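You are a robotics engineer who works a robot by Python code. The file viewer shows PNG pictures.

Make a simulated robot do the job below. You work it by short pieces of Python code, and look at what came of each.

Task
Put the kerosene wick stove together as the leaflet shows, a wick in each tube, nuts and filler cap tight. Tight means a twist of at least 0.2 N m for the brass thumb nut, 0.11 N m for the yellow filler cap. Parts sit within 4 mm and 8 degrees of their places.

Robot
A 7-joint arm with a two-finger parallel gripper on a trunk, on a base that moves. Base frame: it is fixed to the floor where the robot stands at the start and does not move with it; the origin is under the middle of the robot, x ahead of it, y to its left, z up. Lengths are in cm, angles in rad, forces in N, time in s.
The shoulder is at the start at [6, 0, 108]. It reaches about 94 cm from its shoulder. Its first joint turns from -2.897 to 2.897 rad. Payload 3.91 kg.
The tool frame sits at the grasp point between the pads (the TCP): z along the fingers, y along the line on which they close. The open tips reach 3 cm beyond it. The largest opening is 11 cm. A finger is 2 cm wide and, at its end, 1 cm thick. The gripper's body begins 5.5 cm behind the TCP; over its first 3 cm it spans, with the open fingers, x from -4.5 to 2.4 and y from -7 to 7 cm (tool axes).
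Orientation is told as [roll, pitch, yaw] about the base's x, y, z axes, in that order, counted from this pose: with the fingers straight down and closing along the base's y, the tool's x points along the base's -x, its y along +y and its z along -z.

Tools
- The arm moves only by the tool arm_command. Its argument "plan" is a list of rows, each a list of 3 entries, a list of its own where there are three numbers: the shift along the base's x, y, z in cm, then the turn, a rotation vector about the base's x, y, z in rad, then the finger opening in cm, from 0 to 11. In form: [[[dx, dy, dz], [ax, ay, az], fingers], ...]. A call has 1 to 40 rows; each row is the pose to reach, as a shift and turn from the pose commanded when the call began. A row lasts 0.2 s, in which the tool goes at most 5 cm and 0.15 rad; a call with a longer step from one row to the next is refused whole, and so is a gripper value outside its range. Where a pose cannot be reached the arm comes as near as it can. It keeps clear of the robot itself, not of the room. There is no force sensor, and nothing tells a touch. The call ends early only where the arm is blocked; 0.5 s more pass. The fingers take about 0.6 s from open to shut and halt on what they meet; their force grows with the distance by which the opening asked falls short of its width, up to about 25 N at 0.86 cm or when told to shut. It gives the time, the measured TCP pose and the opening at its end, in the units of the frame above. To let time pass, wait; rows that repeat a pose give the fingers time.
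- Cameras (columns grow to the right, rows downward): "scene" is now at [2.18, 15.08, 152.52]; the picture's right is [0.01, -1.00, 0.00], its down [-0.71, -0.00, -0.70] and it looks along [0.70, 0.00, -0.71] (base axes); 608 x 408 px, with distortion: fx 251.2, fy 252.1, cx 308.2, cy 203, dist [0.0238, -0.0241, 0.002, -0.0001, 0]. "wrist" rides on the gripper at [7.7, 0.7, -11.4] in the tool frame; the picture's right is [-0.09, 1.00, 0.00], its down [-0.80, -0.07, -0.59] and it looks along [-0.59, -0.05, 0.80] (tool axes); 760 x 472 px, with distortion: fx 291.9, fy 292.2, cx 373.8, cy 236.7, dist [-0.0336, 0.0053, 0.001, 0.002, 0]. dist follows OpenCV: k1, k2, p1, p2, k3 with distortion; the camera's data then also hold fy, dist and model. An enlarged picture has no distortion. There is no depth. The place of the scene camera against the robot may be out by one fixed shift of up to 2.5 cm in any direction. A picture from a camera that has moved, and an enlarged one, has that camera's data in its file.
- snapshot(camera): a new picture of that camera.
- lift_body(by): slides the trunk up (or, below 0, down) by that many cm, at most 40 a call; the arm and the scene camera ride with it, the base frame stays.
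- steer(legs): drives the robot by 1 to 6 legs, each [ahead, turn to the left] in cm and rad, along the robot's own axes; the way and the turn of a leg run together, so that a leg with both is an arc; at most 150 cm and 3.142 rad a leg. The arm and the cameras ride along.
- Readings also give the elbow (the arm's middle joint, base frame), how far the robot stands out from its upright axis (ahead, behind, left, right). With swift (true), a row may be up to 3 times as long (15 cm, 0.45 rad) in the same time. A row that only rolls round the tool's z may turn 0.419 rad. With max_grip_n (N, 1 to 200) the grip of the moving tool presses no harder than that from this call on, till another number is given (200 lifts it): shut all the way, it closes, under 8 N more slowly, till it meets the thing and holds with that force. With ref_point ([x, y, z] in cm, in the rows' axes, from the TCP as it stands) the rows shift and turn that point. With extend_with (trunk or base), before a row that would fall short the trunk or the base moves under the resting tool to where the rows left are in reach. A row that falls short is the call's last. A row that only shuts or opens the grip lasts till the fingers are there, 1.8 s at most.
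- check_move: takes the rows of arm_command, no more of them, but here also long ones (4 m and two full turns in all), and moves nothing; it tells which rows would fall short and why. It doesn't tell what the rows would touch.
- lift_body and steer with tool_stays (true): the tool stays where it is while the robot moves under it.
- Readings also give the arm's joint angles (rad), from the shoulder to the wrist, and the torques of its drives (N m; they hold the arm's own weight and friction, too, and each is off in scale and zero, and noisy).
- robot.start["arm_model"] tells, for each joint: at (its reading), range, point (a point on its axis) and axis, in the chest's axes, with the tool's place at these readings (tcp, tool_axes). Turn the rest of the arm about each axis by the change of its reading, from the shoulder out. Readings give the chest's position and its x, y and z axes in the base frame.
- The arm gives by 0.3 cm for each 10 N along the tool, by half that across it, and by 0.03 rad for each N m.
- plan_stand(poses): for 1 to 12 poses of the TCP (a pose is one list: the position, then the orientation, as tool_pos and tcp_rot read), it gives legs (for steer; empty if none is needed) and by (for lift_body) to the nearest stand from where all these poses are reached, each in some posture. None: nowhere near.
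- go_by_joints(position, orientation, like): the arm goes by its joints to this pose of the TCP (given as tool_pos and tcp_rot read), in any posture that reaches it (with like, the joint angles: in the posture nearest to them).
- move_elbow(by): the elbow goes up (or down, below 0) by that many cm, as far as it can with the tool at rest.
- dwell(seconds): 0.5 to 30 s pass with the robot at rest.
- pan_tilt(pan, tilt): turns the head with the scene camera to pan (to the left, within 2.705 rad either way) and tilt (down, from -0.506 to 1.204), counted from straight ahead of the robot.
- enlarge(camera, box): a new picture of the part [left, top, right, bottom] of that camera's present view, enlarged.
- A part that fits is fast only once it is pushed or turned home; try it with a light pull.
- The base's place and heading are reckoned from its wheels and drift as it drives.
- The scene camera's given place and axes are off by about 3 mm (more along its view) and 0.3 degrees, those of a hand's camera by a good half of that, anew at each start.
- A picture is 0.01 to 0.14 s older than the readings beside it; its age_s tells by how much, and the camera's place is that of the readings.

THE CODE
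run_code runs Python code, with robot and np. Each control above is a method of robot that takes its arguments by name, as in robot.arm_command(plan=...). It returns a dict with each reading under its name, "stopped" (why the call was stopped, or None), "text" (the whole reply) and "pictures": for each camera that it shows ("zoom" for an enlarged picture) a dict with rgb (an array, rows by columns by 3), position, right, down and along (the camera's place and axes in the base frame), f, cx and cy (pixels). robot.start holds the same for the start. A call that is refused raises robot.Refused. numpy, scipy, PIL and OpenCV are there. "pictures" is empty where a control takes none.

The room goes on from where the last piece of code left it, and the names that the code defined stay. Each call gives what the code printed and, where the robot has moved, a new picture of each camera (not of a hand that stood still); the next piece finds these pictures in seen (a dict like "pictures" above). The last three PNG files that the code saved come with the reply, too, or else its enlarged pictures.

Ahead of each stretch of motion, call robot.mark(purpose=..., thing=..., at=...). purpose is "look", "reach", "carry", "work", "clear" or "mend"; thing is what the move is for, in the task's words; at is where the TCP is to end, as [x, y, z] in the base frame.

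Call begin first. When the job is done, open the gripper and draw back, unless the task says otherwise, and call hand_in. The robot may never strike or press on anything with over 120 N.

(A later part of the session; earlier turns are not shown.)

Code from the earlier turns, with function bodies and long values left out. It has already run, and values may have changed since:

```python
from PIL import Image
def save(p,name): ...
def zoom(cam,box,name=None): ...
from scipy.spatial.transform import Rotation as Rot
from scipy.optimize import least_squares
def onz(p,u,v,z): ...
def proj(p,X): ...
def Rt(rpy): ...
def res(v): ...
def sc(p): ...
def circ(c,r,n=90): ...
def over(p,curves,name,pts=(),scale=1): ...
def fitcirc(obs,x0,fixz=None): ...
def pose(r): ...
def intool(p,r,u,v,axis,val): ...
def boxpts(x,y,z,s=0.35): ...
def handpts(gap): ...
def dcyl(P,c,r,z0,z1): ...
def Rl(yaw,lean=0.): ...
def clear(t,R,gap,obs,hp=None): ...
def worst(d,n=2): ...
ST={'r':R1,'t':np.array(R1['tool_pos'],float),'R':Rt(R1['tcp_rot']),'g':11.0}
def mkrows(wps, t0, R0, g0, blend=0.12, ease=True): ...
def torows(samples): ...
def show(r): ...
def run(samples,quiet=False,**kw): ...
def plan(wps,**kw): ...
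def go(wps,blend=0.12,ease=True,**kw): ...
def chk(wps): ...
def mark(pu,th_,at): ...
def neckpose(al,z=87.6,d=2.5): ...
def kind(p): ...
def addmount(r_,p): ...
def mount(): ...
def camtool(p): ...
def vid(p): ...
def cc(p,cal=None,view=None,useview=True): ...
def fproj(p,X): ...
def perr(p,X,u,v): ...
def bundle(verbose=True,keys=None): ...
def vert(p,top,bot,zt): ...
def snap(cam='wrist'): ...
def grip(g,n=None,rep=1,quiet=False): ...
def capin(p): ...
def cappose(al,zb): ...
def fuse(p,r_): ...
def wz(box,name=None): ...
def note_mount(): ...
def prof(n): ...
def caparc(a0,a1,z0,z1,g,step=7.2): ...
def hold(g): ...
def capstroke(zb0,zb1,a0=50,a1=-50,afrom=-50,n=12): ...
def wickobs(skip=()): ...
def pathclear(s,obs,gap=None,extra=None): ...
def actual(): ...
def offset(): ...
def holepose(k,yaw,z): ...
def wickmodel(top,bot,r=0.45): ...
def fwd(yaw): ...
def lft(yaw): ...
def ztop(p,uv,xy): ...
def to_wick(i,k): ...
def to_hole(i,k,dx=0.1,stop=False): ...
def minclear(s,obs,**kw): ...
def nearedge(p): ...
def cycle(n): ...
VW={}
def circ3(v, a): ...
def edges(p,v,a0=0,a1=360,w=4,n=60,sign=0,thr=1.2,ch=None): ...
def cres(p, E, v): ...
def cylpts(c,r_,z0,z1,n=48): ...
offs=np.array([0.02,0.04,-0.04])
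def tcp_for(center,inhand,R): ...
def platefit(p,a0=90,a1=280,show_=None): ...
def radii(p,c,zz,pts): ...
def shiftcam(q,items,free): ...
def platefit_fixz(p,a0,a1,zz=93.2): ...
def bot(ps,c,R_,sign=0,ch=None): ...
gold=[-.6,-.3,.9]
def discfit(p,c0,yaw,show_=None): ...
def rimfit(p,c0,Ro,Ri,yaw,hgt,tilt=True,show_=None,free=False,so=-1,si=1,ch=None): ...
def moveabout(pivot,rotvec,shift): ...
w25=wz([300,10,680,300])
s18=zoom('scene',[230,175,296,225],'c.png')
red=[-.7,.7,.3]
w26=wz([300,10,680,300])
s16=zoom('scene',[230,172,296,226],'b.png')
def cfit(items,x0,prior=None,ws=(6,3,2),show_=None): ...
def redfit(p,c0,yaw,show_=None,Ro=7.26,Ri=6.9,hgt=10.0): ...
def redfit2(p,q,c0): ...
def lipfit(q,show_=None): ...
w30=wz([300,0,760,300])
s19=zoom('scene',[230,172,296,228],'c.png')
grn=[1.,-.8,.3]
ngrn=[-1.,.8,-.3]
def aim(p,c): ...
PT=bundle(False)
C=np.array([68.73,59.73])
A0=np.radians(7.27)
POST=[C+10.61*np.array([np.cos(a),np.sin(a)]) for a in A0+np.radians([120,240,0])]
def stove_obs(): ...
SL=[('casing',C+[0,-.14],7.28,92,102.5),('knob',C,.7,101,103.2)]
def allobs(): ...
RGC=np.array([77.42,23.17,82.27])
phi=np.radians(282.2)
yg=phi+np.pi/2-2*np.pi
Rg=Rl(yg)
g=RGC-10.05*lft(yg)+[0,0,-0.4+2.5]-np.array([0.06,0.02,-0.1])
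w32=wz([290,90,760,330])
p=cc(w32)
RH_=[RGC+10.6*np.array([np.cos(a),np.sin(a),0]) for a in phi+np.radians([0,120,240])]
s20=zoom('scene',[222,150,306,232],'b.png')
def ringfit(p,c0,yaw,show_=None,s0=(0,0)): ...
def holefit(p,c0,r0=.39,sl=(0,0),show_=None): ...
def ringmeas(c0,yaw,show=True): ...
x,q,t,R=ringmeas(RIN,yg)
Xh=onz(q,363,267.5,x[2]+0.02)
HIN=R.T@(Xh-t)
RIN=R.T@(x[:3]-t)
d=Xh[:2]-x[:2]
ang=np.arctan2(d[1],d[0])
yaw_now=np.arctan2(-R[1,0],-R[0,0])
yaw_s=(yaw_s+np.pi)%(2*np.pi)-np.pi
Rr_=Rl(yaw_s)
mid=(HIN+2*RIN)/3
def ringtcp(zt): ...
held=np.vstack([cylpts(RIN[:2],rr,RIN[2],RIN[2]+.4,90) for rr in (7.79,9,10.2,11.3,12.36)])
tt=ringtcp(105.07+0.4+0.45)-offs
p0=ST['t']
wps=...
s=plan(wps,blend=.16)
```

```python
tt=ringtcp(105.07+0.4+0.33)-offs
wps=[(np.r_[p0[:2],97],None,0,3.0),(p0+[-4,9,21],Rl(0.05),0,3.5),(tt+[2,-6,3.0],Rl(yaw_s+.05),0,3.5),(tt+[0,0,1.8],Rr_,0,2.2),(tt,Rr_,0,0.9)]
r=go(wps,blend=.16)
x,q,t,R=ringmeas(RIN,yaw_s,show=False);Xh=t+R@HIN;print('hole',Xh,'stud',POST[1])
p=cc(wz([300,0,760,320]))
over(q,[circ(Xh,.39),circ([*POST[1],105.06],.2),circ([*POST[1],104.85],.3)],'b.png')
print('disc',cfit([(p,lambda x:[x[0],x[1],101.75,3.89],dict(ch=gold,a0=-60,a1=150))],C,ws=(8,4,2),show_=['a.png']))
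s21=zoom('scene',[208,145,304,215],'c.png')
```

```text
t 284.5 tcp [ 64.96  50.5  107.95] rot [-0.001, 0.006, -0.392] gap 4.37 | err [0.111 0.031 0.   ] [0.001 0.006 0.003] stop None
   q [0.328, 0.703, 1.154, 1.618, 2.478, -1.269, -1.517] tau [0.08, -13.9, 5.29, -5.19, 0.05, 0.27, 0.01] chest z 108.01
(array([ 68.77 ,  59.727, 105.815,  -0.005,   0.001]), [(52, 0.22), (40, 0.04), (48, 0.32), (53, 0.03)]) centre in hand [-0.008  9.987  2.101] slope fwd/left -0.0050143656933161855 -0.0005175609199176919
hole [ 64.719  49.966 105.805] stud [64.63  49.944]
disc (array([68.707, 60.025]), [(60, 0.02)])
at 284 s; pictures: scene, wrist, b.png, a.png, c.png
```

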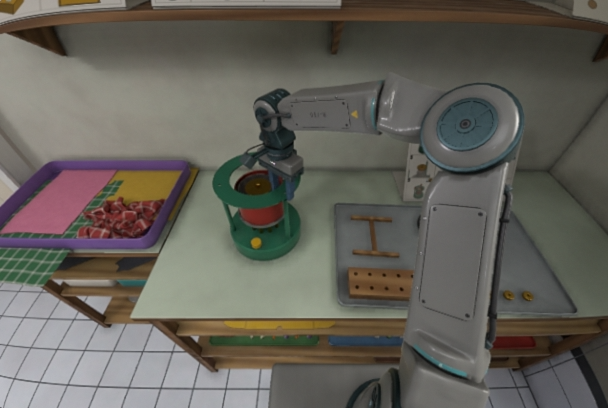

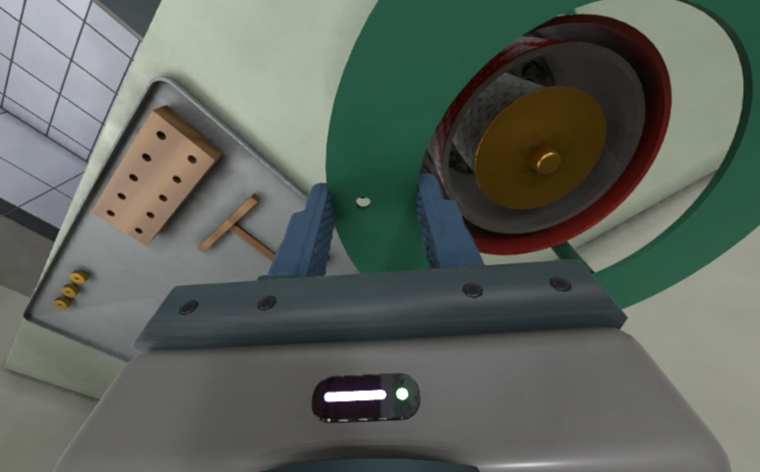

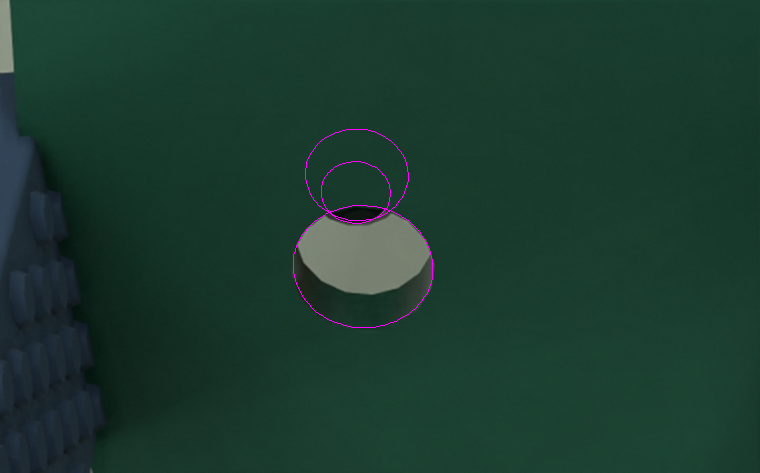

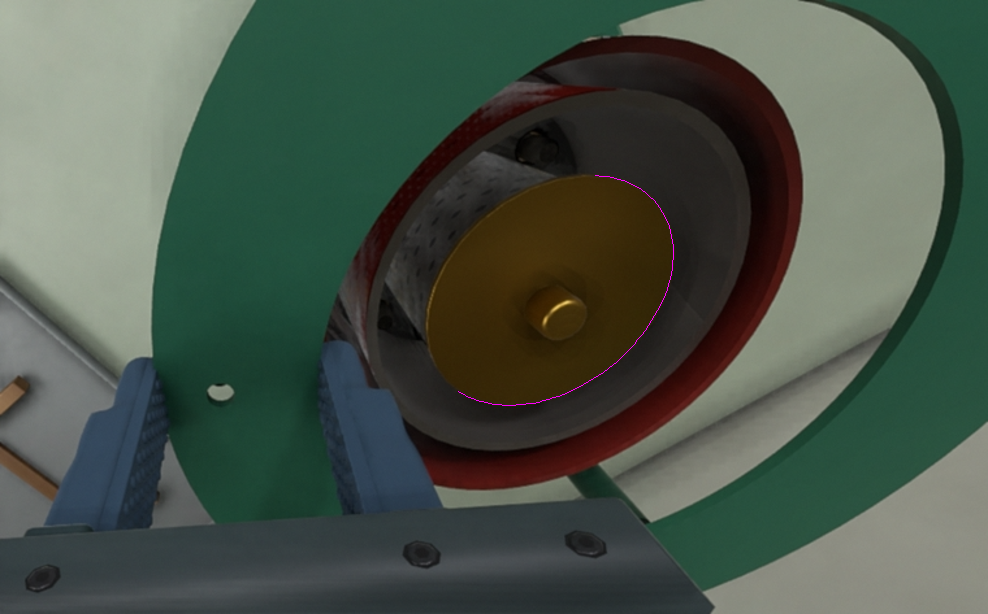

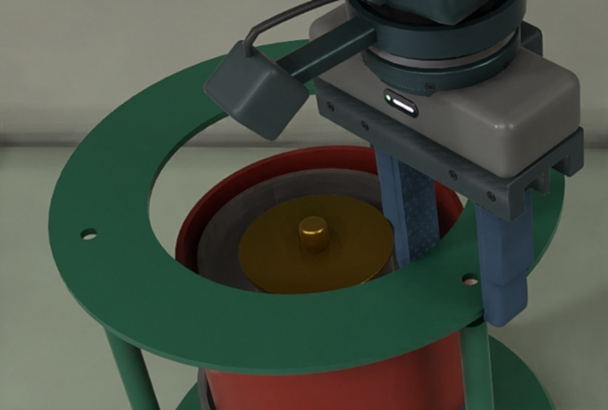

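```python
print('now: casing',cfit([(p,lambda x:[x[0],x[1],102.44,7.26],dict(ch=red,a0=-30,a1=120))],C,ws=(8,4,2)))
print('now: big',cfit([(p,lambda x:[x[0],x[1],101.98,5.9],dict(sign=-1,a0=-30,a1=120,thr=.4))],C,ws=(8,4,2)))
print('now: disc',cfit([(p,lambda x:[x[0],x[1],x[2],3.89],dict(ch=gold,a0=-60,a1=150)),(p,lambda x:[x[0],x[1],x[2]-.3,3.89],dict(ch=gold,a0=170,a1=260))],[68.7,60,101.75],ws=(8,4,2)))
pp=cc(w30);print('before: disc',cfit([(pp,lambda x:[x[0],x[1],x[2],3.89],dict(ch=gold,a0=-30,a1=150)),(pp,lambda x:[x[0],x[1],x[2]-.3,3.89],dict(ch=gold,a0=170,a1=280))],[68.7,59.8,101.75],ws=(12,4,2)))
pp=cc(w26);print('earlier: disc',cfit([(pp,lambda x:[x[0],x[1],x[2],3.89],dict(ch=gold,a0=30,a1=150)),(pp,lambda x:[x[0],x[1],x[2]-.3,3.89],dict(ch=gold,a0=170,a1=240))],[68.7,59.8,101.75],ws=(12,4,2)))
sL=zoom('scene',[208,178,240,200],'a.png');sR=zoom('scene',[268,186,300,208],'b.png')
qL=cc(sL);print(sL['position'],s20['position'])
q20=cc(s20);print([onz(q20,*uv,105.06) for uv in [(82.5,185),(406,225.5),(322,34)]])
holesW=[x[:3]+np.r_[Rot.from_euler('z',a).as_matrix()[:2,:2]@(Xh-x[:3])[:2],0] for a in np.radians([-120,0,120])];print(holesW,POST)
over(qL,[circ(holesW[0],.39),circ([*POST[0],105.06],.2)],'a.png');over(cc(sR),[circ(holesW[1],.39),circ([*POST[1],105.06],.2)],'b.png')
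```

```text
now: casing (array([68.716, 59.597]), [(60, 0.23)])
now: big (array([68.613, 59.974]), [(60, 0.02)])
now: disc (array([ 68.788,  60.079, 101.661]), [(60, 0.24), (60, 0.24)])
before: disc (array([ 68.837,  60.084, 101.612]), [(57, 0.26), (60, 0.46)])
earlier: disc (array([ 68.827,  60.189, 101.633]), [(58, 0.25), (60, 0.48)])
[ 17.79  29.85 152.54] [ 17.75  29.79 152.52]
[array([ 62.391,  68.321, 105.06 ]), array([ 64.587,  49.914, 105.06 ]), array([ 79.441,  61.195, 105.06 ])]
[array([ 62.343,  68.117, 105.815]), array([ 64.719,  49.966, 105.815]), array([ 79.249,  61.099, 105.815])] [array([62.305, 68.173]), array([64.63 , 49.944]), array([79.255, 61.073])]
at 284 s; pictures: a.png, b.png
```

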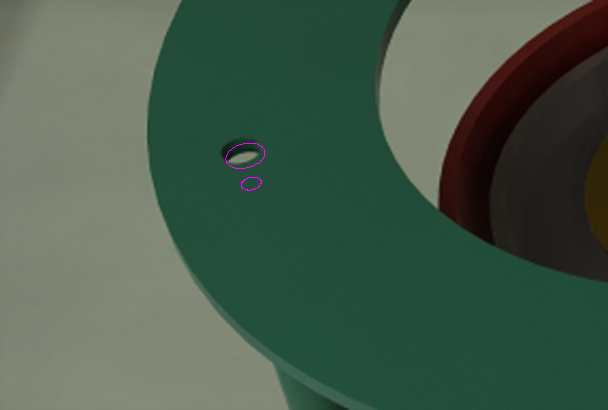

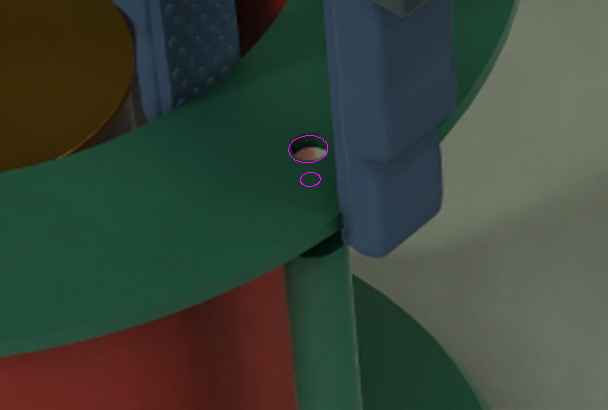

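```python
def dfit(pp,a0,a1,b0,b1,c0=(68.75,59.9,101.7),show_=None): return cfit([(pp,lambda x:[x[0],x[1],x[2],3.89],dict(ch=gold,a0=a0,a1=a1)),(pp,lambda x:[x[0],x[1],x[2]-.3,3.89],dict(ch=gold,a0=b0,b1=None) if False else dict(ch=gold,a0=b0,a1=b1))],c0,ws=(14,4,2),show_=show_)
pp=cc(w25);print('w25',dfit(pp,30,150,170,240),platefit(pp,150,290)[0])
pp=cc(w26);print('w26',dfit(pp,30,150,170,240,show_=['a.png']),platefit(pp,150,290)[0])
for nm,ss in [('s18 held',s18),('s16 after big',s16),('s19',s19),('s20',s20)]:
    pp=cc(ss)
    d=cfit([(pp,lambda x:[x[0],x[1],101.72,3.89],dict(ch=gold,a0=-10,a1=130)),(pp,lambda x:[x[0],x[1],101.42,3.89],dict(ch=gold,a0=150,a1=280))],[68.75,59.9],ws=(10,4,2))
    l=cfit([(pp,lambda x:[x[0],x[1],93.17,7.46],dict(sign=1,a0=150,a1=235,thr=.6)),(pp,lambda x:[x[0],x[1],93.17,7.85],dict(sign=0,a0=130,a1=160,thr=.6))],C,ws=(6,3,2))
    b=cfit([(pp,lambda x:[x[0],x[1],101.98,5.56],dict(sign=1,a0=100,a1=280,thr=.4))],C+[0,.1],ws=(5,3,2))
    print(nm,'disc',d,'lip',l,'big',b)
over(cc(s20),[circ([*C,101.72],3.89),circ([*C,101.98],5.9),circ([*C,102.44],7.26),circ([*C,93.17],7.85)],'b.png',pts=[[*p_,105.06] for p_ in POST],scale=1.8)
```

```text
w25 (array([ 68.979,  59.841, 101.635]), [(58, 0.25), (60, 0.49)]) [68.826 59.699 93.159]
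w26 (array([ 68.827,  60.189, 101.633]), [(58, 0.24), (60, 0.37)]) [68.709 59.756 93.149]
s18 held disc (array([68.879, 59.897]), [(52, 0.12), (44, 0.35)]) lip (array([68.706, 59.85 ]), [(44, 0.19), (44, 0.19)]) big (array([68.742, 59.763]), [(58, 0.24)])
s16 after big disc (array([68.85 , 60.193]), [(60, 0.09), (49, 0.27)]) lip (array([68.689, 59.836]), [(60, 0.17), (48, 0.17)]) big (array([68.698, 59.893]), [(60, 0.01)])
s19 disc (array([68.857, 60.22 ]), [(60, 0.11), (49, 0.33)]) lip (array([68.71 , 59.861]), [(60, 0.0), (39, 0.24)]) big (array([68.708, 59.92 ]), [(60, 0.01)])
s20 disc (array([68.934, 60.23 ]), [(60, 0.51), (60, 0.3)]) lip (array([68.993, 59.57 ]), [(23, 0.78), (60, 0.16)]) big (array([68.73 , 60.109]), [(60, 0.02)])
at 284 s; pictures: a.png, b.png
```

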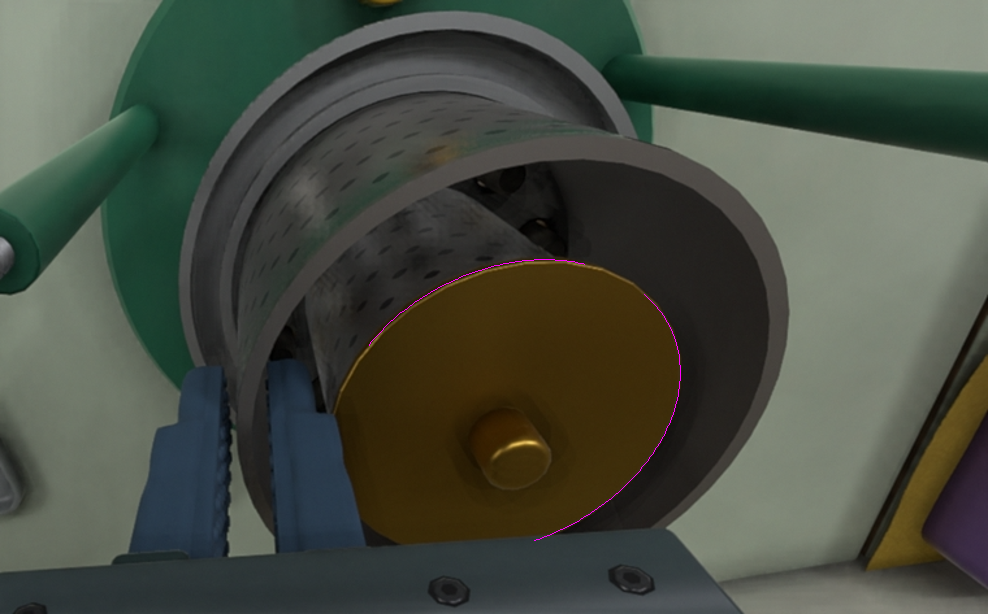

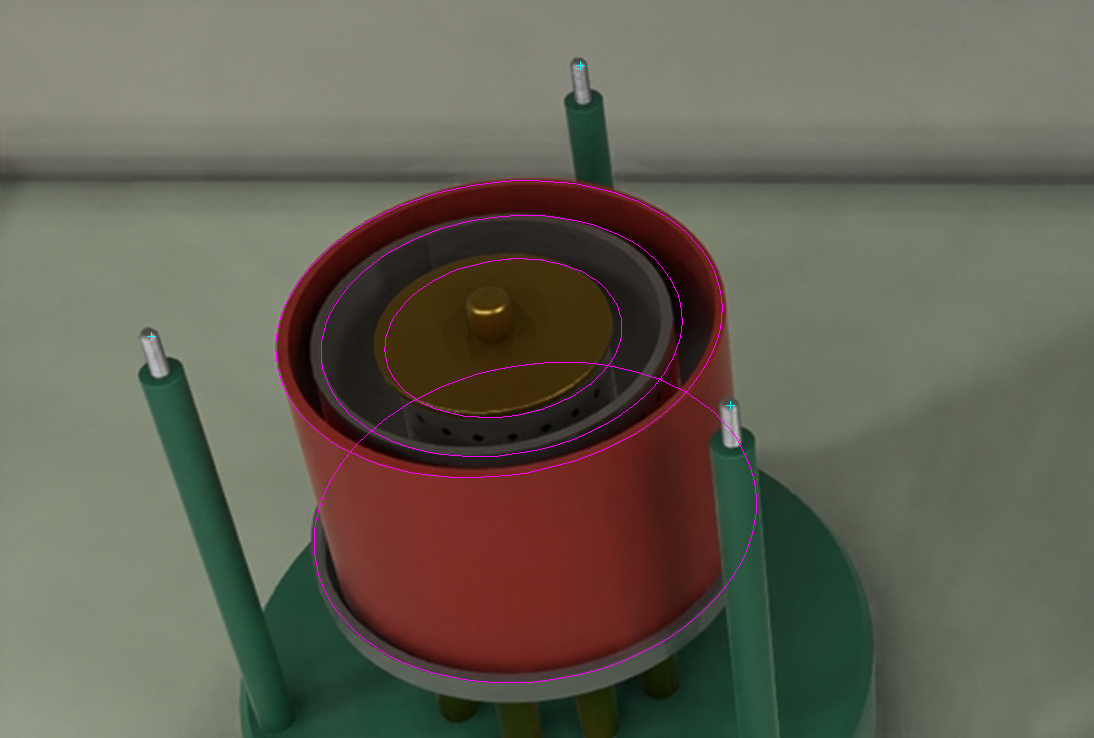

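```python
ta,Ra=moveabout(x[:3],[-0.001,-0.004,-0.003],[-0.04,0.0,0])
z_e0=pose(r)[0][2]-ST['t'][2]
mark('work','green top ring',ta-[0,0,2.15])
for dz in (0.95,2.15):
    r=go([(ta-[0,0,dz],Ra,0,0.5)],ease=False)
    x,q,t,R=ringmeas(RIN,yaw_s,show=False)
    if pose(r)[0][2]-ST['t'][2]>0.2 or np.hypot(*x[3:5])>0.012: print('held back');break
s21=zoom('scene',[208,150,304,220],'c.png')
```

```text
t 285.3 tcp [ 64.85  50.57 107.03] rot [-0.001, -0.001, -0.398] gap 4.37 | err [0.077 0.087 0.036] [-0.     0.003  0.   ] stop None
   q [0.318, 0.709, 1.141, 1.635, 2.464, -1.248, -1.497] tau [0.66, -14.3, 5.46, -4.8, -0.1, 0.41, -0.05] chest z 108.01
(array([ 68.684,  59.799, 104.899,   0.002,  -0.002]), [(51, 0.04), (40, 0.08), (36, 0.2), (52, 0.22)]) centre in hand [-0.004  9.986  2.106] slope fwd/left 0.0026372693556524452 -0.0010789803122155882
t 286.1 tcp [ 64.82  50.46 106.04] rot [0.0, -0.001, -0.398] gap 4.37 | err [ 0.047 -0.023  0.246] [0.001 0.003 0.   ] stop None
   q [0.318, 0.717, 1.134, 1.655, 2.452, -1.225, -1.487] tau [-0.14, -12.25, 4.13, -4.07, -0.38, 0.32, 0.02] chest z 108.03
(array([ 68.625,  59.707, 103.916,   0.001,  -0.001]), [(51, 0.04), (40, 0.03), (51, 0.23), (54, 0.25)]) centre in hand [-0.     9.986  2.115] slope fwd/left 0.0010617558572970668 -0.00020341035680138217
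held back
at 286 s; pictures: scene, wrist, b.png, c.png
```

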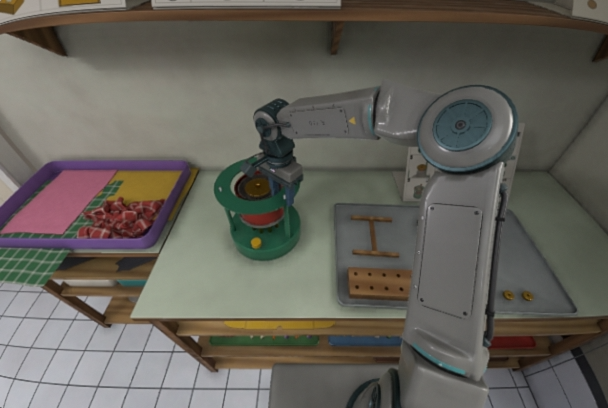

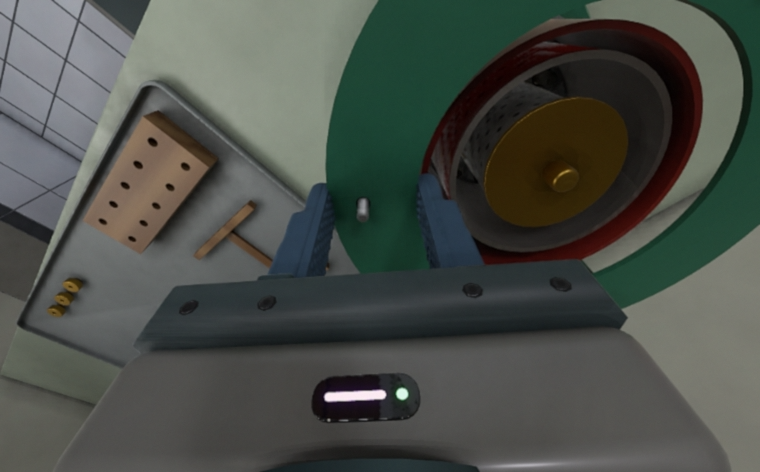

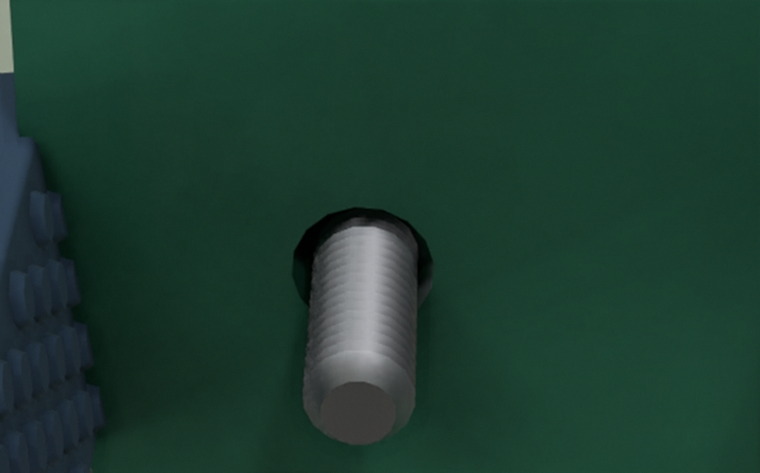

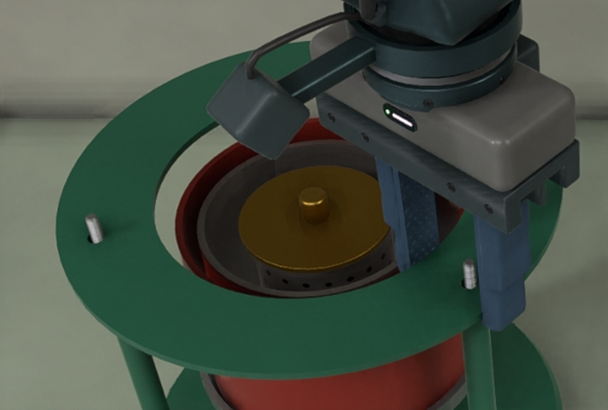

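```python
zt=x[2]
base=onz(q,365,219,zt);print('near edge of stud at ring top',base,'hole centre',onz(q,363,269,zt),'hole near',onz(q,363,208,zt))
b0=base[:2]+0.3*fwd(yaw_s)[:2];print(b0,ztop(q,(358,412),b0),zt, onz(q,358,412,105.06),q['f'])
sL=zoom('scene',[208,180,240,202],'a.png');qL=cc(sL)
over(qL,[circ([*POST[0],103.7],.39),circ([*POST[0],105.06],.2)],'a.png',scale=1.5)
pp=cc(VW['h7post']);print(ztop(pp,(428,196),PT['postR'][:2]),ztop(pp,(208,416),PT['postR'][:2]))
over(pp,[circ([*PT['postR'][:2],103.3],.3),circ([*PT['postR'][:2],103.3],.7),circ(PT['postR'],.2)],'b.png')
```

```text
near edge of stud at ring top [ 64.266  50.128 103.916] hole centre [ 64.538  49.964 103.916] hole near [ 64.201  50.151 103.916]
[64.543 50.012] (np.float64(105.39538258566571), array([6.19, 0.29])) 103.91595522531549 [ 64.714  49.869 105.06 ] 2746.0
(np.float64(103.33217510094697), array([4.004, 4.156])) (np.float64(105.06466265273036), array([-0.018, -0.018]))
at 286 s; pictures: a.png, b.png
```

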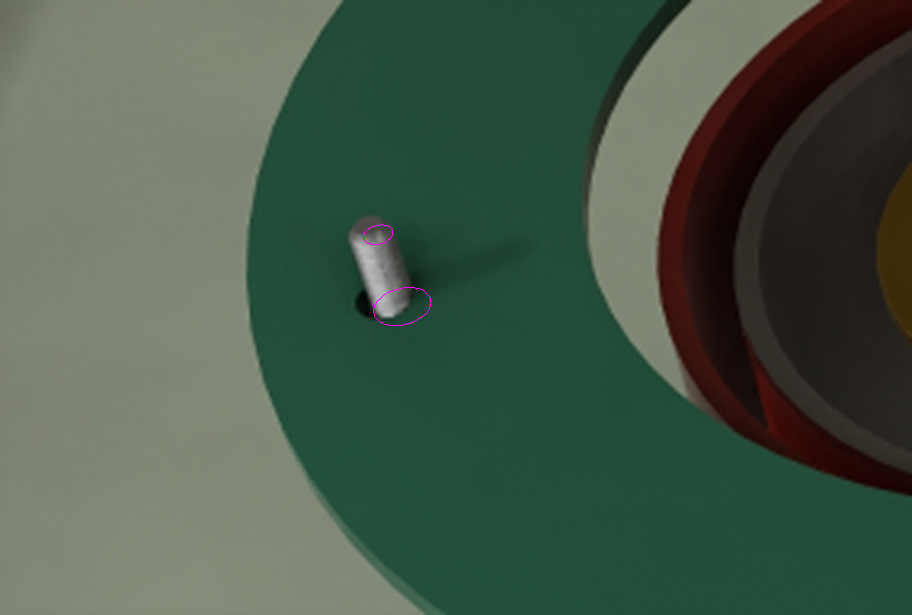

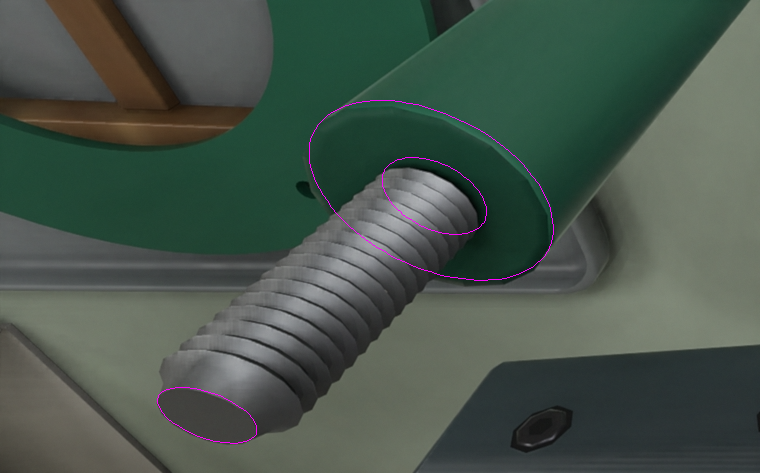

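```python
p0=ST['t']+[0,0,0.25];Rk=Rl(-0.38)
mark('clear','green top ring',p0+[0,0,3.2]);run([(p0,Ra,0),(p0,Ra,5.2)],quiet=True)
g=np.r_[C,105.0]-np.array([0.05,0.03,0.0])
wps=[(p0+[0,0,3.3],None,5.2,2.0),(g+[0,-.5,4.2],Rk,3.2,3.0),(g+[0,0,2.2],Rk,3.2,1.8),(g,Rk,3.2,1.3)]
s=plan(wps,blend=.12);print(len(s),minclear(s[2:],[o for o in allobs() if o[0]!='casing']+[('disc',C,4.3,100,101.75)]))
mark('mend','brass disc',g)
r=run(s)
P=note_mount();w33=wz([180,0,570,290]);p=cc(w33);t,R=camtool(P);print(t)
def tops(p,show_=None):
    a=cfit([(p,lambda x:[x[0],x[1],x[2],7.79],dict(ch=ngrn,a0=60,a1=260))],[*C,103.7],ws=(8,4,2));print('ring',a)
    dz=a[0][2]-103.72
    b=cfit([(p,lambda x:[x[0],x[1],102.44+dz,6.9],dict(ch=red if False else [1,-.5,-.5],a0=60,a1=260,thr=.4))],C,ws=(8,4,2));print('casing',b,b[0]-a[0][:2])
    c=cfit([(p,lambda x:[x[0],x[1],101.98+dz,5.55],dict(sign=1,a0=60,a1=260,thr=.4)),(p,lambda x:[x[0],x[1],101.98+dz,5.9],dict(sign=-1,a0=60,a1=260,thr=.4))],C+[-.05,.2],ws=(6,4,2),show_=show_);print('big',c,c[0]-a[0][:2])
    d=cfit([(p,lambda x:[x[0],x[1],101.42+dz,3.89],dict(ch=gold,a0=100,a1=220)),(p,lambda x:[x[0],x[1],101.72+dz,3.89],dict(ch=gold,a0=45,a1=80)),(p,lambda x:[x[0],x[1],101.72+dz,3.89],dict(ch=gold,a0=235,a1=265))],C+[.1,.2],ws=(12,4,2));print('disc',d,d[0]-a[0][:2])
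tops(p,['a.png']);s22=zoom('scene',[208,150,304,220],'b.png')
```

```text
11 [('fing-disc', 0.25), ('fing-disc', 0.37), ('fing-knob', 0.85)]
t 289.4 tcp [ 68.74  59.73 104.81] rot [0.0, 0.0, -0.379] gap 3.16 | err [ 0.06  0.03 -0.19] [0.    0.    0.001] stop None
   q [0.033, 0.916, 1.044, 1.264, 2.367, -1.374, -1.511] tau [-0.1, -17.01, 4.89, -4.28, -0.09, 0.07, 0.05] chest z 108.01
[ 68.707  59.725 104.867]
ring (array([ 68.647,  59.765, 103.403]), [(51, 0.35)])
casing (array([68.778, 59.572]), [(26, 0.49)]) [ 0.131 -0.193]
big (array([68.765, 59.955]), [(40, 0.45), (23, 0.75)]) [0.118 0.19 ]
disc (array([68.952, 60.007]), [(44, 0.3), (54, 0.23), (0, None)]) [0.304 0.242]
at 289 s; pictures: scene, wrist, a.png, b.png
```

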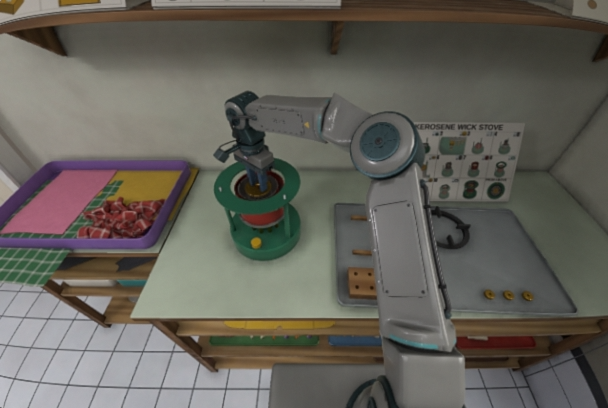

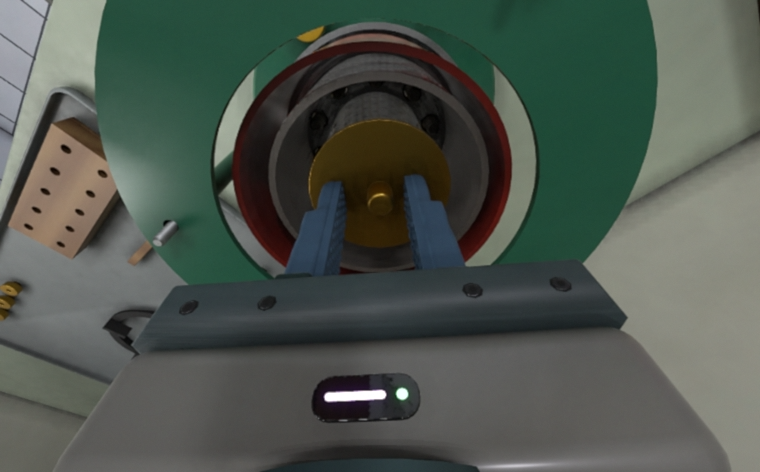

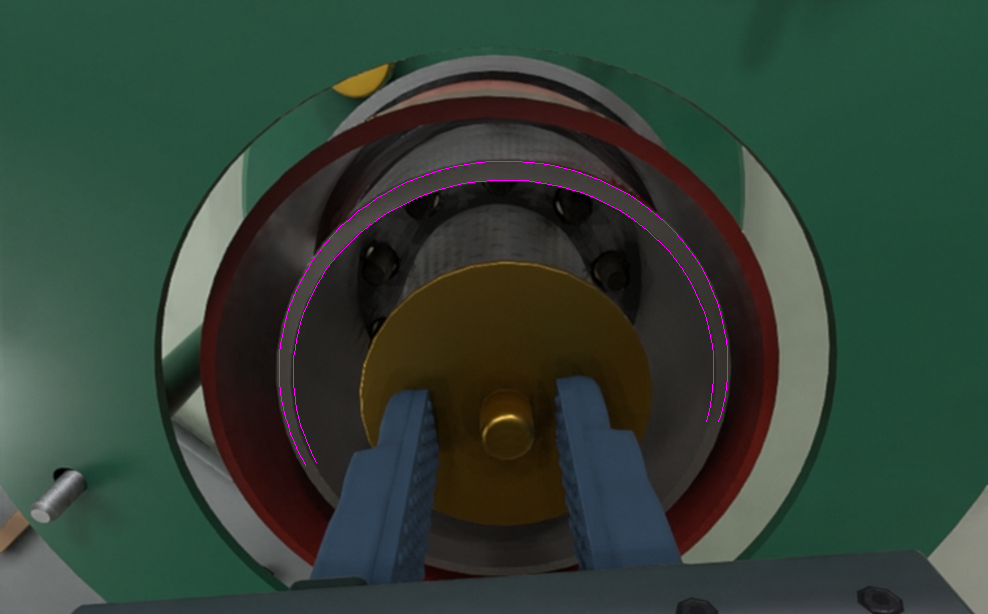

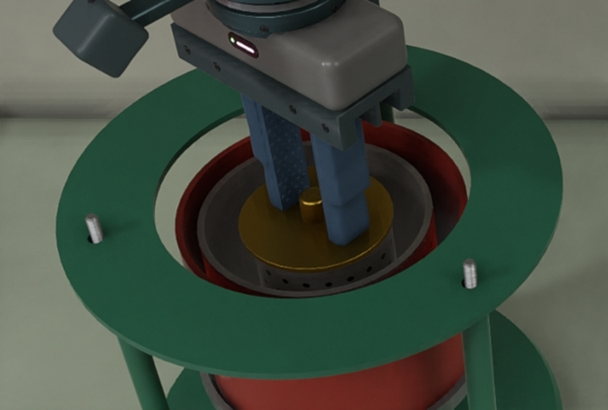

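```python
r=grip(0,8)
r=grip(2.4)
P=note_mount();w33=wz([180,0,570,290]);p=cc(w33);t,R=camtool(P);print(t)
def tops(p,show_=None,yaw=-22):
    a=cfit([(p,lambda x:[x[0],x[1],x[2]-.4,7.79],dict(ch=ngrn,a0=yaw+60,a1=yaw+130)),(p,lambda x:[x[0],x[1],x[2]-.4,7.79],dict(ch=ngrn,a0=yaw+230,a1=yaw+300)),(p,lambda x:[x[0],x[1],x[2],7.79],dict(sign=-1,a0=yaw+160,a1=yaw+200,thr=.3))],[*C,103.75],ws=(8,4,2));print('ring',a)
    dz=np.clip(a[0][2]-103.72,-.15,.15)
    b=cfit([(p,lambda x:[x[0],x[1],102.44+dz,7.26],dict(ch=red,a0=yaw+60,a1=yaw+130)),(p,lambda x:[x[0],x[1],102.44+dz,7.26],dict(ch=red,a0=yaw+230,a1=yaw+300)),(p,lambda x:[x[0],x[1],102.44+dz,6.9],dict(ch=[1,-.5,-.5],a0=yaw+150,a1=yaw+210))],C,ws=(8,4,2));print('casing',b)
    c=cfit([(p,lambda x:[x[0],x[1],101.98+dz,5.55],dict(sign=1,a0=yaw+70,a1=yaw+290,thr=.4)),(p,lambda x:[x[0],x[1],101.98+dz,5.9],dict(sign=-1,a0=yaw+70,a1=yaw+290,thr=.4))],C+[-.05,.2],ws=(6,4,2),show_=show_);print('big',c)
    d=cfit([(p,lambda x:[x[0],x[1],101.42+dz,3.89],dict(ch=gold,a0=yaw+125,a1=yaw+235)),(p,lambda x:[x[0],x[1],101.72+dz,3.89],dict(ch=gold,a0=yaw+75,a1=yaw+105)),(p,lambda x:[x[0],x[1],101.72+dz,3.89],dict(ch=gold,a0=yaw+255,a1=yaw+285))],C,ws=(14,4,2));print('disc',d)
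    l=cfit([(p,lambda x:[x[0],x[1],93.17+dz,7.46],dict(sign=1,a0=yaw+150,a1=yaw+210,thr=.6)),(p,lambda x:[x[0],x[1],93.17+dz,7.85],dict(sign=-1,a0=yaw+150,a1=yaw+210,thr=.6))],C,ws=(5,3,2));print('lip',l)
    e=cfit([(p,lambda x:[x[0],x[1],92.45+dz,3.54],dict(sign=0,a0=yaw+140,a1=yaw+220,thr=.3))],C,ws=(6,3,2));print('inner sleeve foot',e)
tops(p,['a.png']);s22=zoom('scene',[236,168,286,204],'b.png')
```

```text
t 291.2 tcp [ 68.68  59.75 104.91] rot [0.0, 0.0, -0.379] gap 1.31 | err [ 0.    0.05 -0.09] [0.    0.    0.001] stop None
   q [0.033, 0.918, 1.044, 1.26, 2.365, -1.375, -1.511] tau [0.36, -16.85, 4.96, -3.76, 0.03, 0.14, 0.06] chest z 108.01
t 291.8 tcp [ 68.61  59.8  105.04] rot [0.0, 0.0, -0.379] gap 2.42 | err [-0.07  0.1   0.04] [0.    0.    0.001] stop None
   q [0.033, 0.916, 1.045, 1.265, 2.367, -1.374, -1.51] tau [0.24, -17.16, 4.95, -4.07, -0.03, -0.03, 0.02] chest z 108.01
[ 68.598  59.789 105.021]
ring (array([ 68.629,  59.803, 103.95 ]), [(59, 0.11), (51, 0.1), (19, 0.6)])
casing (array([68.709, 59.6  ]), [(60, 0.51), (60, 0.5), (60, 0.01)])
big (array([68.697, 60.024]), [(47, 0.49), (44, 0.39)])
disc (array([68.667, 59.773]), [(60, 0.25), (60, 0.25), (59, 0.25)])
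lip (array([68.746, 59.743]), [(59, 0.0), (60, 0.0)])
inner sleeve foot (array([68.777, 59.881]), [(60, 0.03)])
at 292 s; pictures: scene, wrist, a.png, b.png
```

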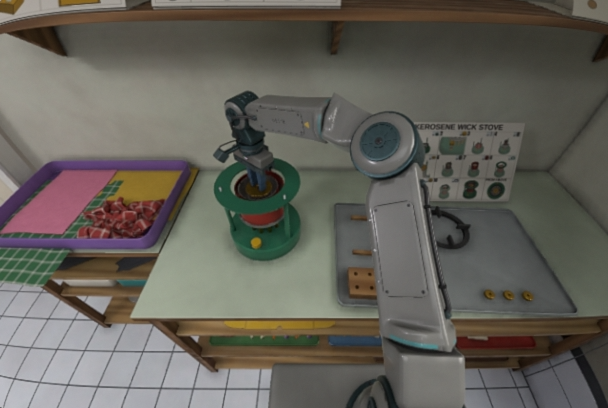

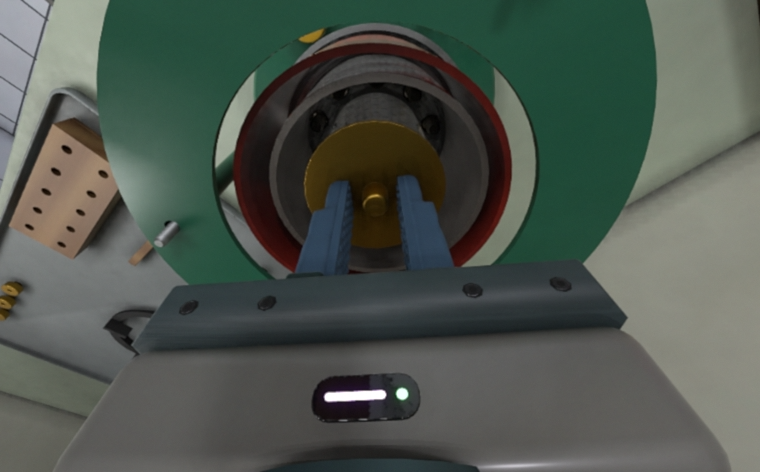

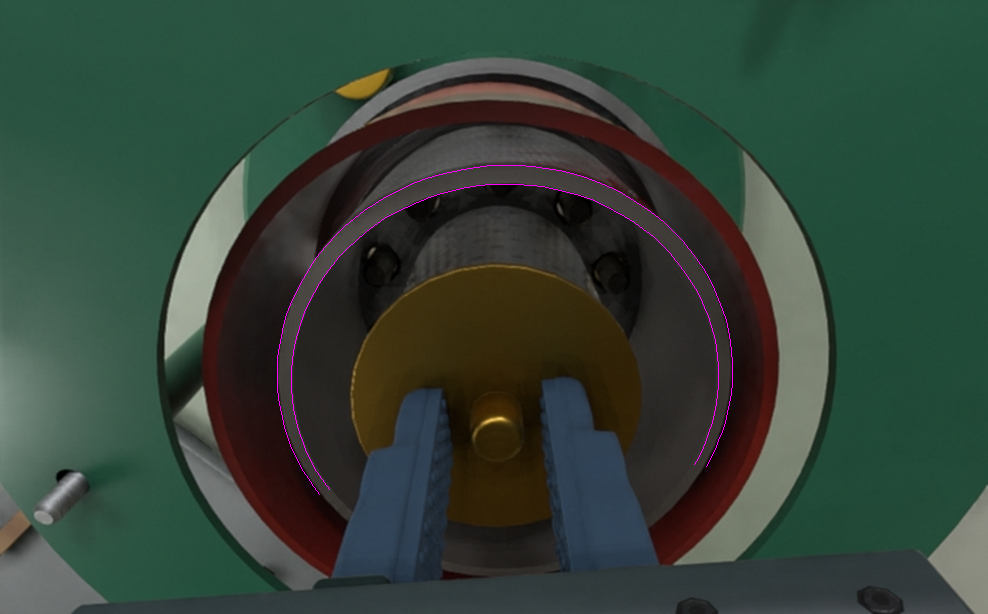

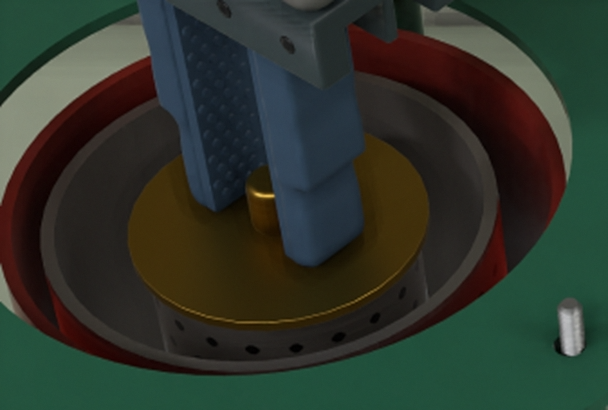

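```python
yaw=-22
def full(pp,c0,Ri,Ro,ki,ko): return cfit([(pp,lambda x:[*x[:3],Ri,x[3],x[4]],dict(**ki)),(pp,lambda x:[*x[:3],Ro,x[3],x[4]],dict(**ko))],[*c0,0,0],ws=(5,3,2))
q=cc(s22);q0=cc(s19);q2=cc(s20);q3=cc(s16)
print('wrist big',cfit([(p,lambda x:[*x[:3],5.55,x[3],x[4]],dict(sign=1,a0=yaw+60,a1=yaw+300,thr=.4)),(p,lambda x:[*x[:3],5.9,x[3],x[4]],dict(sign=-1,a0=yaw+60,a1=yaw+300,thr=.4)),(p,lambda x:[*x[:3],5.9,x[3],x[4]],dict(sign=0,a0=yaw-12,a1=yaw+12,thr=.4))],[68.7,60.02,102.1,0,0],ws=(5,3,2)))
def rel(qq):
    b=cfit([(qq,lambda x:[x[0],x[1],101.98,5.9],dict(ch=[0,-1,-1],a0=90,a1=330,thr=.4))],C+[0,.2],ws=(6,3,2))
    return b
for nm,qq in [('s16 before casing',q3),('s19 casing held',q0),('s20 casing free',q2)]:
    pf=cfit([(qq,lambda x:[x[0],x[1],93.17,7.46],dict(sign=1,a0=150,a1=235,thr=.6))],C,ws=(4,3,2))
    print(nm,rel(qq),pf, [onz(qq,*proj(qq,[*P_,105.06])[0],105.06)[:2] for P_ in POST[1:2]])
Image.fromarray(np.clip(w33['rgb'][20:330,200:570]*2.2,0,255).astype(np.uint8)).resize((1110,930),Image.BICUBIC).save('a.png')
```

```text
wrist big (array([ 68.695,  60.008, 102.011,  -0.002,  -0.001]), [(60, 0.2), (54, 0.24), (48, 0.37)])
s16 before casing (array([68.883, 59.857]), [(26, 0.23)]) (array([68.691, 59.824]), [(60, 0.03)]) [array([64.631, 49.945])]
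s19 casing held (array([68.68 , 59.921]), [(49, 0.25)]) (array([68.709, 59.856]), [(60, 0.0)]) [array([64.623, 49.941])]
s20 casing free (array([68.695, 60.087]), [(60, 0.25)]) (array([68.714, 59.839]), [(60, 0.01)]) [array([64.63 , 49.948])]
at 292 s; pictures: a.png
```

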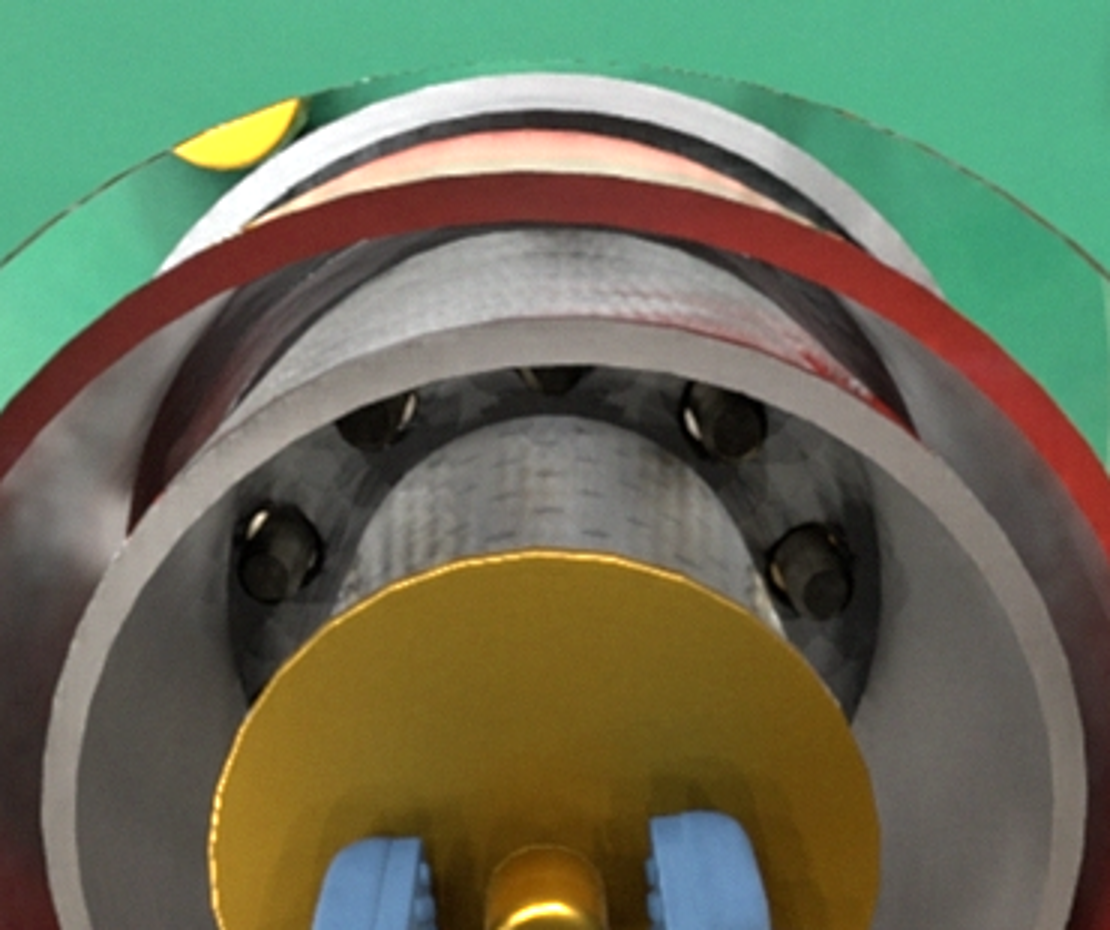

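```python
def nutphase(p,c,a0,a1):
    E=edges(p,[*c,1.3],a0=a0,a1=a1,w=8,n=120,ch=gold,thr=.8);X=np.array([onz(p,u,v,c[2]) for u,v in E])[:,:2]
    def f(x):
        d=X-x[:2];a=np.arctan2(d[:,1],d[:,0]);return np.linalg.norm(d,axis=1)*np.cos((a-x[3]+np.pi/12)%(np.pi/6)-np.pi/12)-x[2]
    best=min((least_squares(f,[*c[:2],1.28,ph],loss='soft_l1',f_scale=.01) for ph in np.radians([0,8,15,23])),key=lambda o:o.cost)
    return best.x[:3],np.degrees(best.x[3])%30,np.median(abs(best.fun))
NUT=[PT['n%d'%i] for i in range(3)]
for i in range(3):
    for nm in ('nutsC','nutsD'):
        pp=cc(VW[nm]);a=aim(pp,NUT[i])
        try: print(i,nm,nutphase(pp,NUT[i],a+85,a+275))
        except Exception as e: print(i,nm,e)
for nm,P_ in zip('LRF',POST):
    az=np.arctan2(P_[1]-16.4,P_[0]-25.6);print(nm,az)
    chk([(np.r_[P_,111],Rl(az-0.2)),(np.r_[P_,107.3],Rl(az-.2))])
```

```text
0 nutsC (array([ 65.61 , -11.365,   1.283]), np.float64(29.188917122797072), np.float64(0.002180693451043214))
0 nutsD (array([ 65.633, -11.275,   1.283]), np.float64(29.05857221494566), np.float64(0.002919355961850778))
1 nutsC (array([ 66.963, -16.706,   1.283]), np.float64(28.893473023731595), np.float64(0.00204122513743199))
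1 nutsD (array([ 66.989, -16.594,   1.29 ]), np.float64(29.400707488690767), np.float64(0.001833155804262132))
2 nutsC (array([ 68.31 , -22.029,   1.293]), np.float64(29.11016220852223), np.float64(0.0028498166220417565))
2 nutsD (array([ 68.313, -21.849,   1.243]), np.float64(9.530736483832257), np.float64(0.024605315723340904))
L 0.9540866305693105
every row is in reach
R 0.7099448560382795
every row is in reach
F 0.6943024493408267
every row is in reach
at 292 s; pictures: scene, wrist
```

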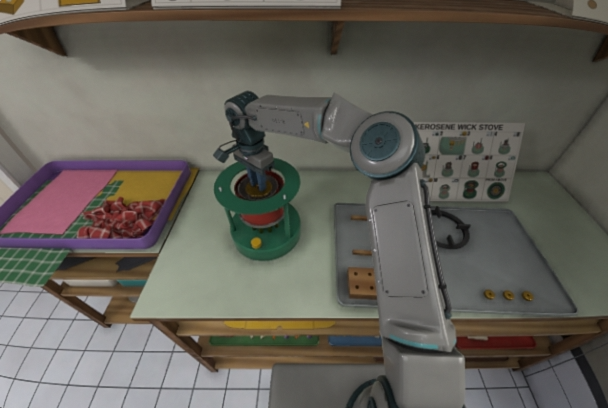

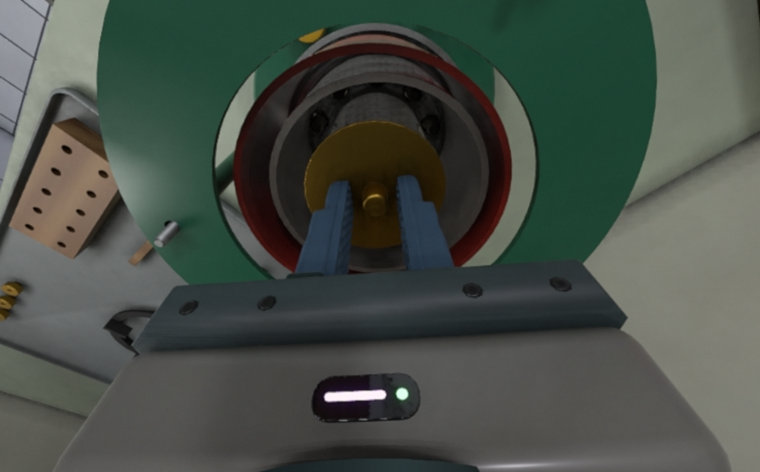

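```python
NUT=[np.array([65.61,-11.32,82.01]),np.array([66.96,-16.65,82.01]),np.array([68.30,-21.96,82.02])]
SL=[('ring',C,12.4,103.2,103.8)]
yn=np.radians(-30.9);Rn_=Rl(yn)
def to_nut(i,first):
    g=NUT[i]+[0,0,1.87]-np.array([0.05,0.0,-0.08]);p0=ST['t']
    wps=first+[(g+[0.6,6,11],Rn_,3.8),(g+[0,0,4],Rn_,3.8,2.8),(g,Rn_,3.8,1.6)]
    return wps,g
p0=ST['t'].copy()
wps,g=to_nut(0,[(np.r_[p0[:2],109.6],None,2.4,2.4),([70,44,109.5],Rl(-.42),3.2)])
s=plan(wps,blend=.14);print(len(s),minclear(s[4:],allobs()));chk([(w[0],ST['R'] if w[1] is None else w[1]) for w in wps])
mark('reach','brass thumb nut',g)
r=run(s)
P=note_mount();w34=wz([320,150,430,240]);p=cc(w34);t,R=camtool(P)
over(p,[circ(NUT[0],1.3),circ(NUT[0],.35)],'a.png');s23=zoom('scene',[208,150,304,220],'b.png');s24=zoom('scene',[410,200,480,255],'c.png')
```

```text
28 [('fing-ring', 2.6), ('fing-ring', 2.73), ('fing-ring', 2.75)]
every row is in reach
t 297.7 tcp [ 65.64 -11.31  83.86] rot [0.002, 0.001, -0.538] gap 3.76 | err [ 0.08  0.01 -0.1 ] [ 0.002 -0.     0.001] stop None
   q [1.539, 0.983, 0.874, 1.897, 2.08, -0.819, -2.384] tau [-0.18, -15.03, 4.81, -2.26, -0.14, 0.08, 0.09] chest z 107.95
at 298 s; pictures: scene, wrist, a.png, b.png, c.png
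```

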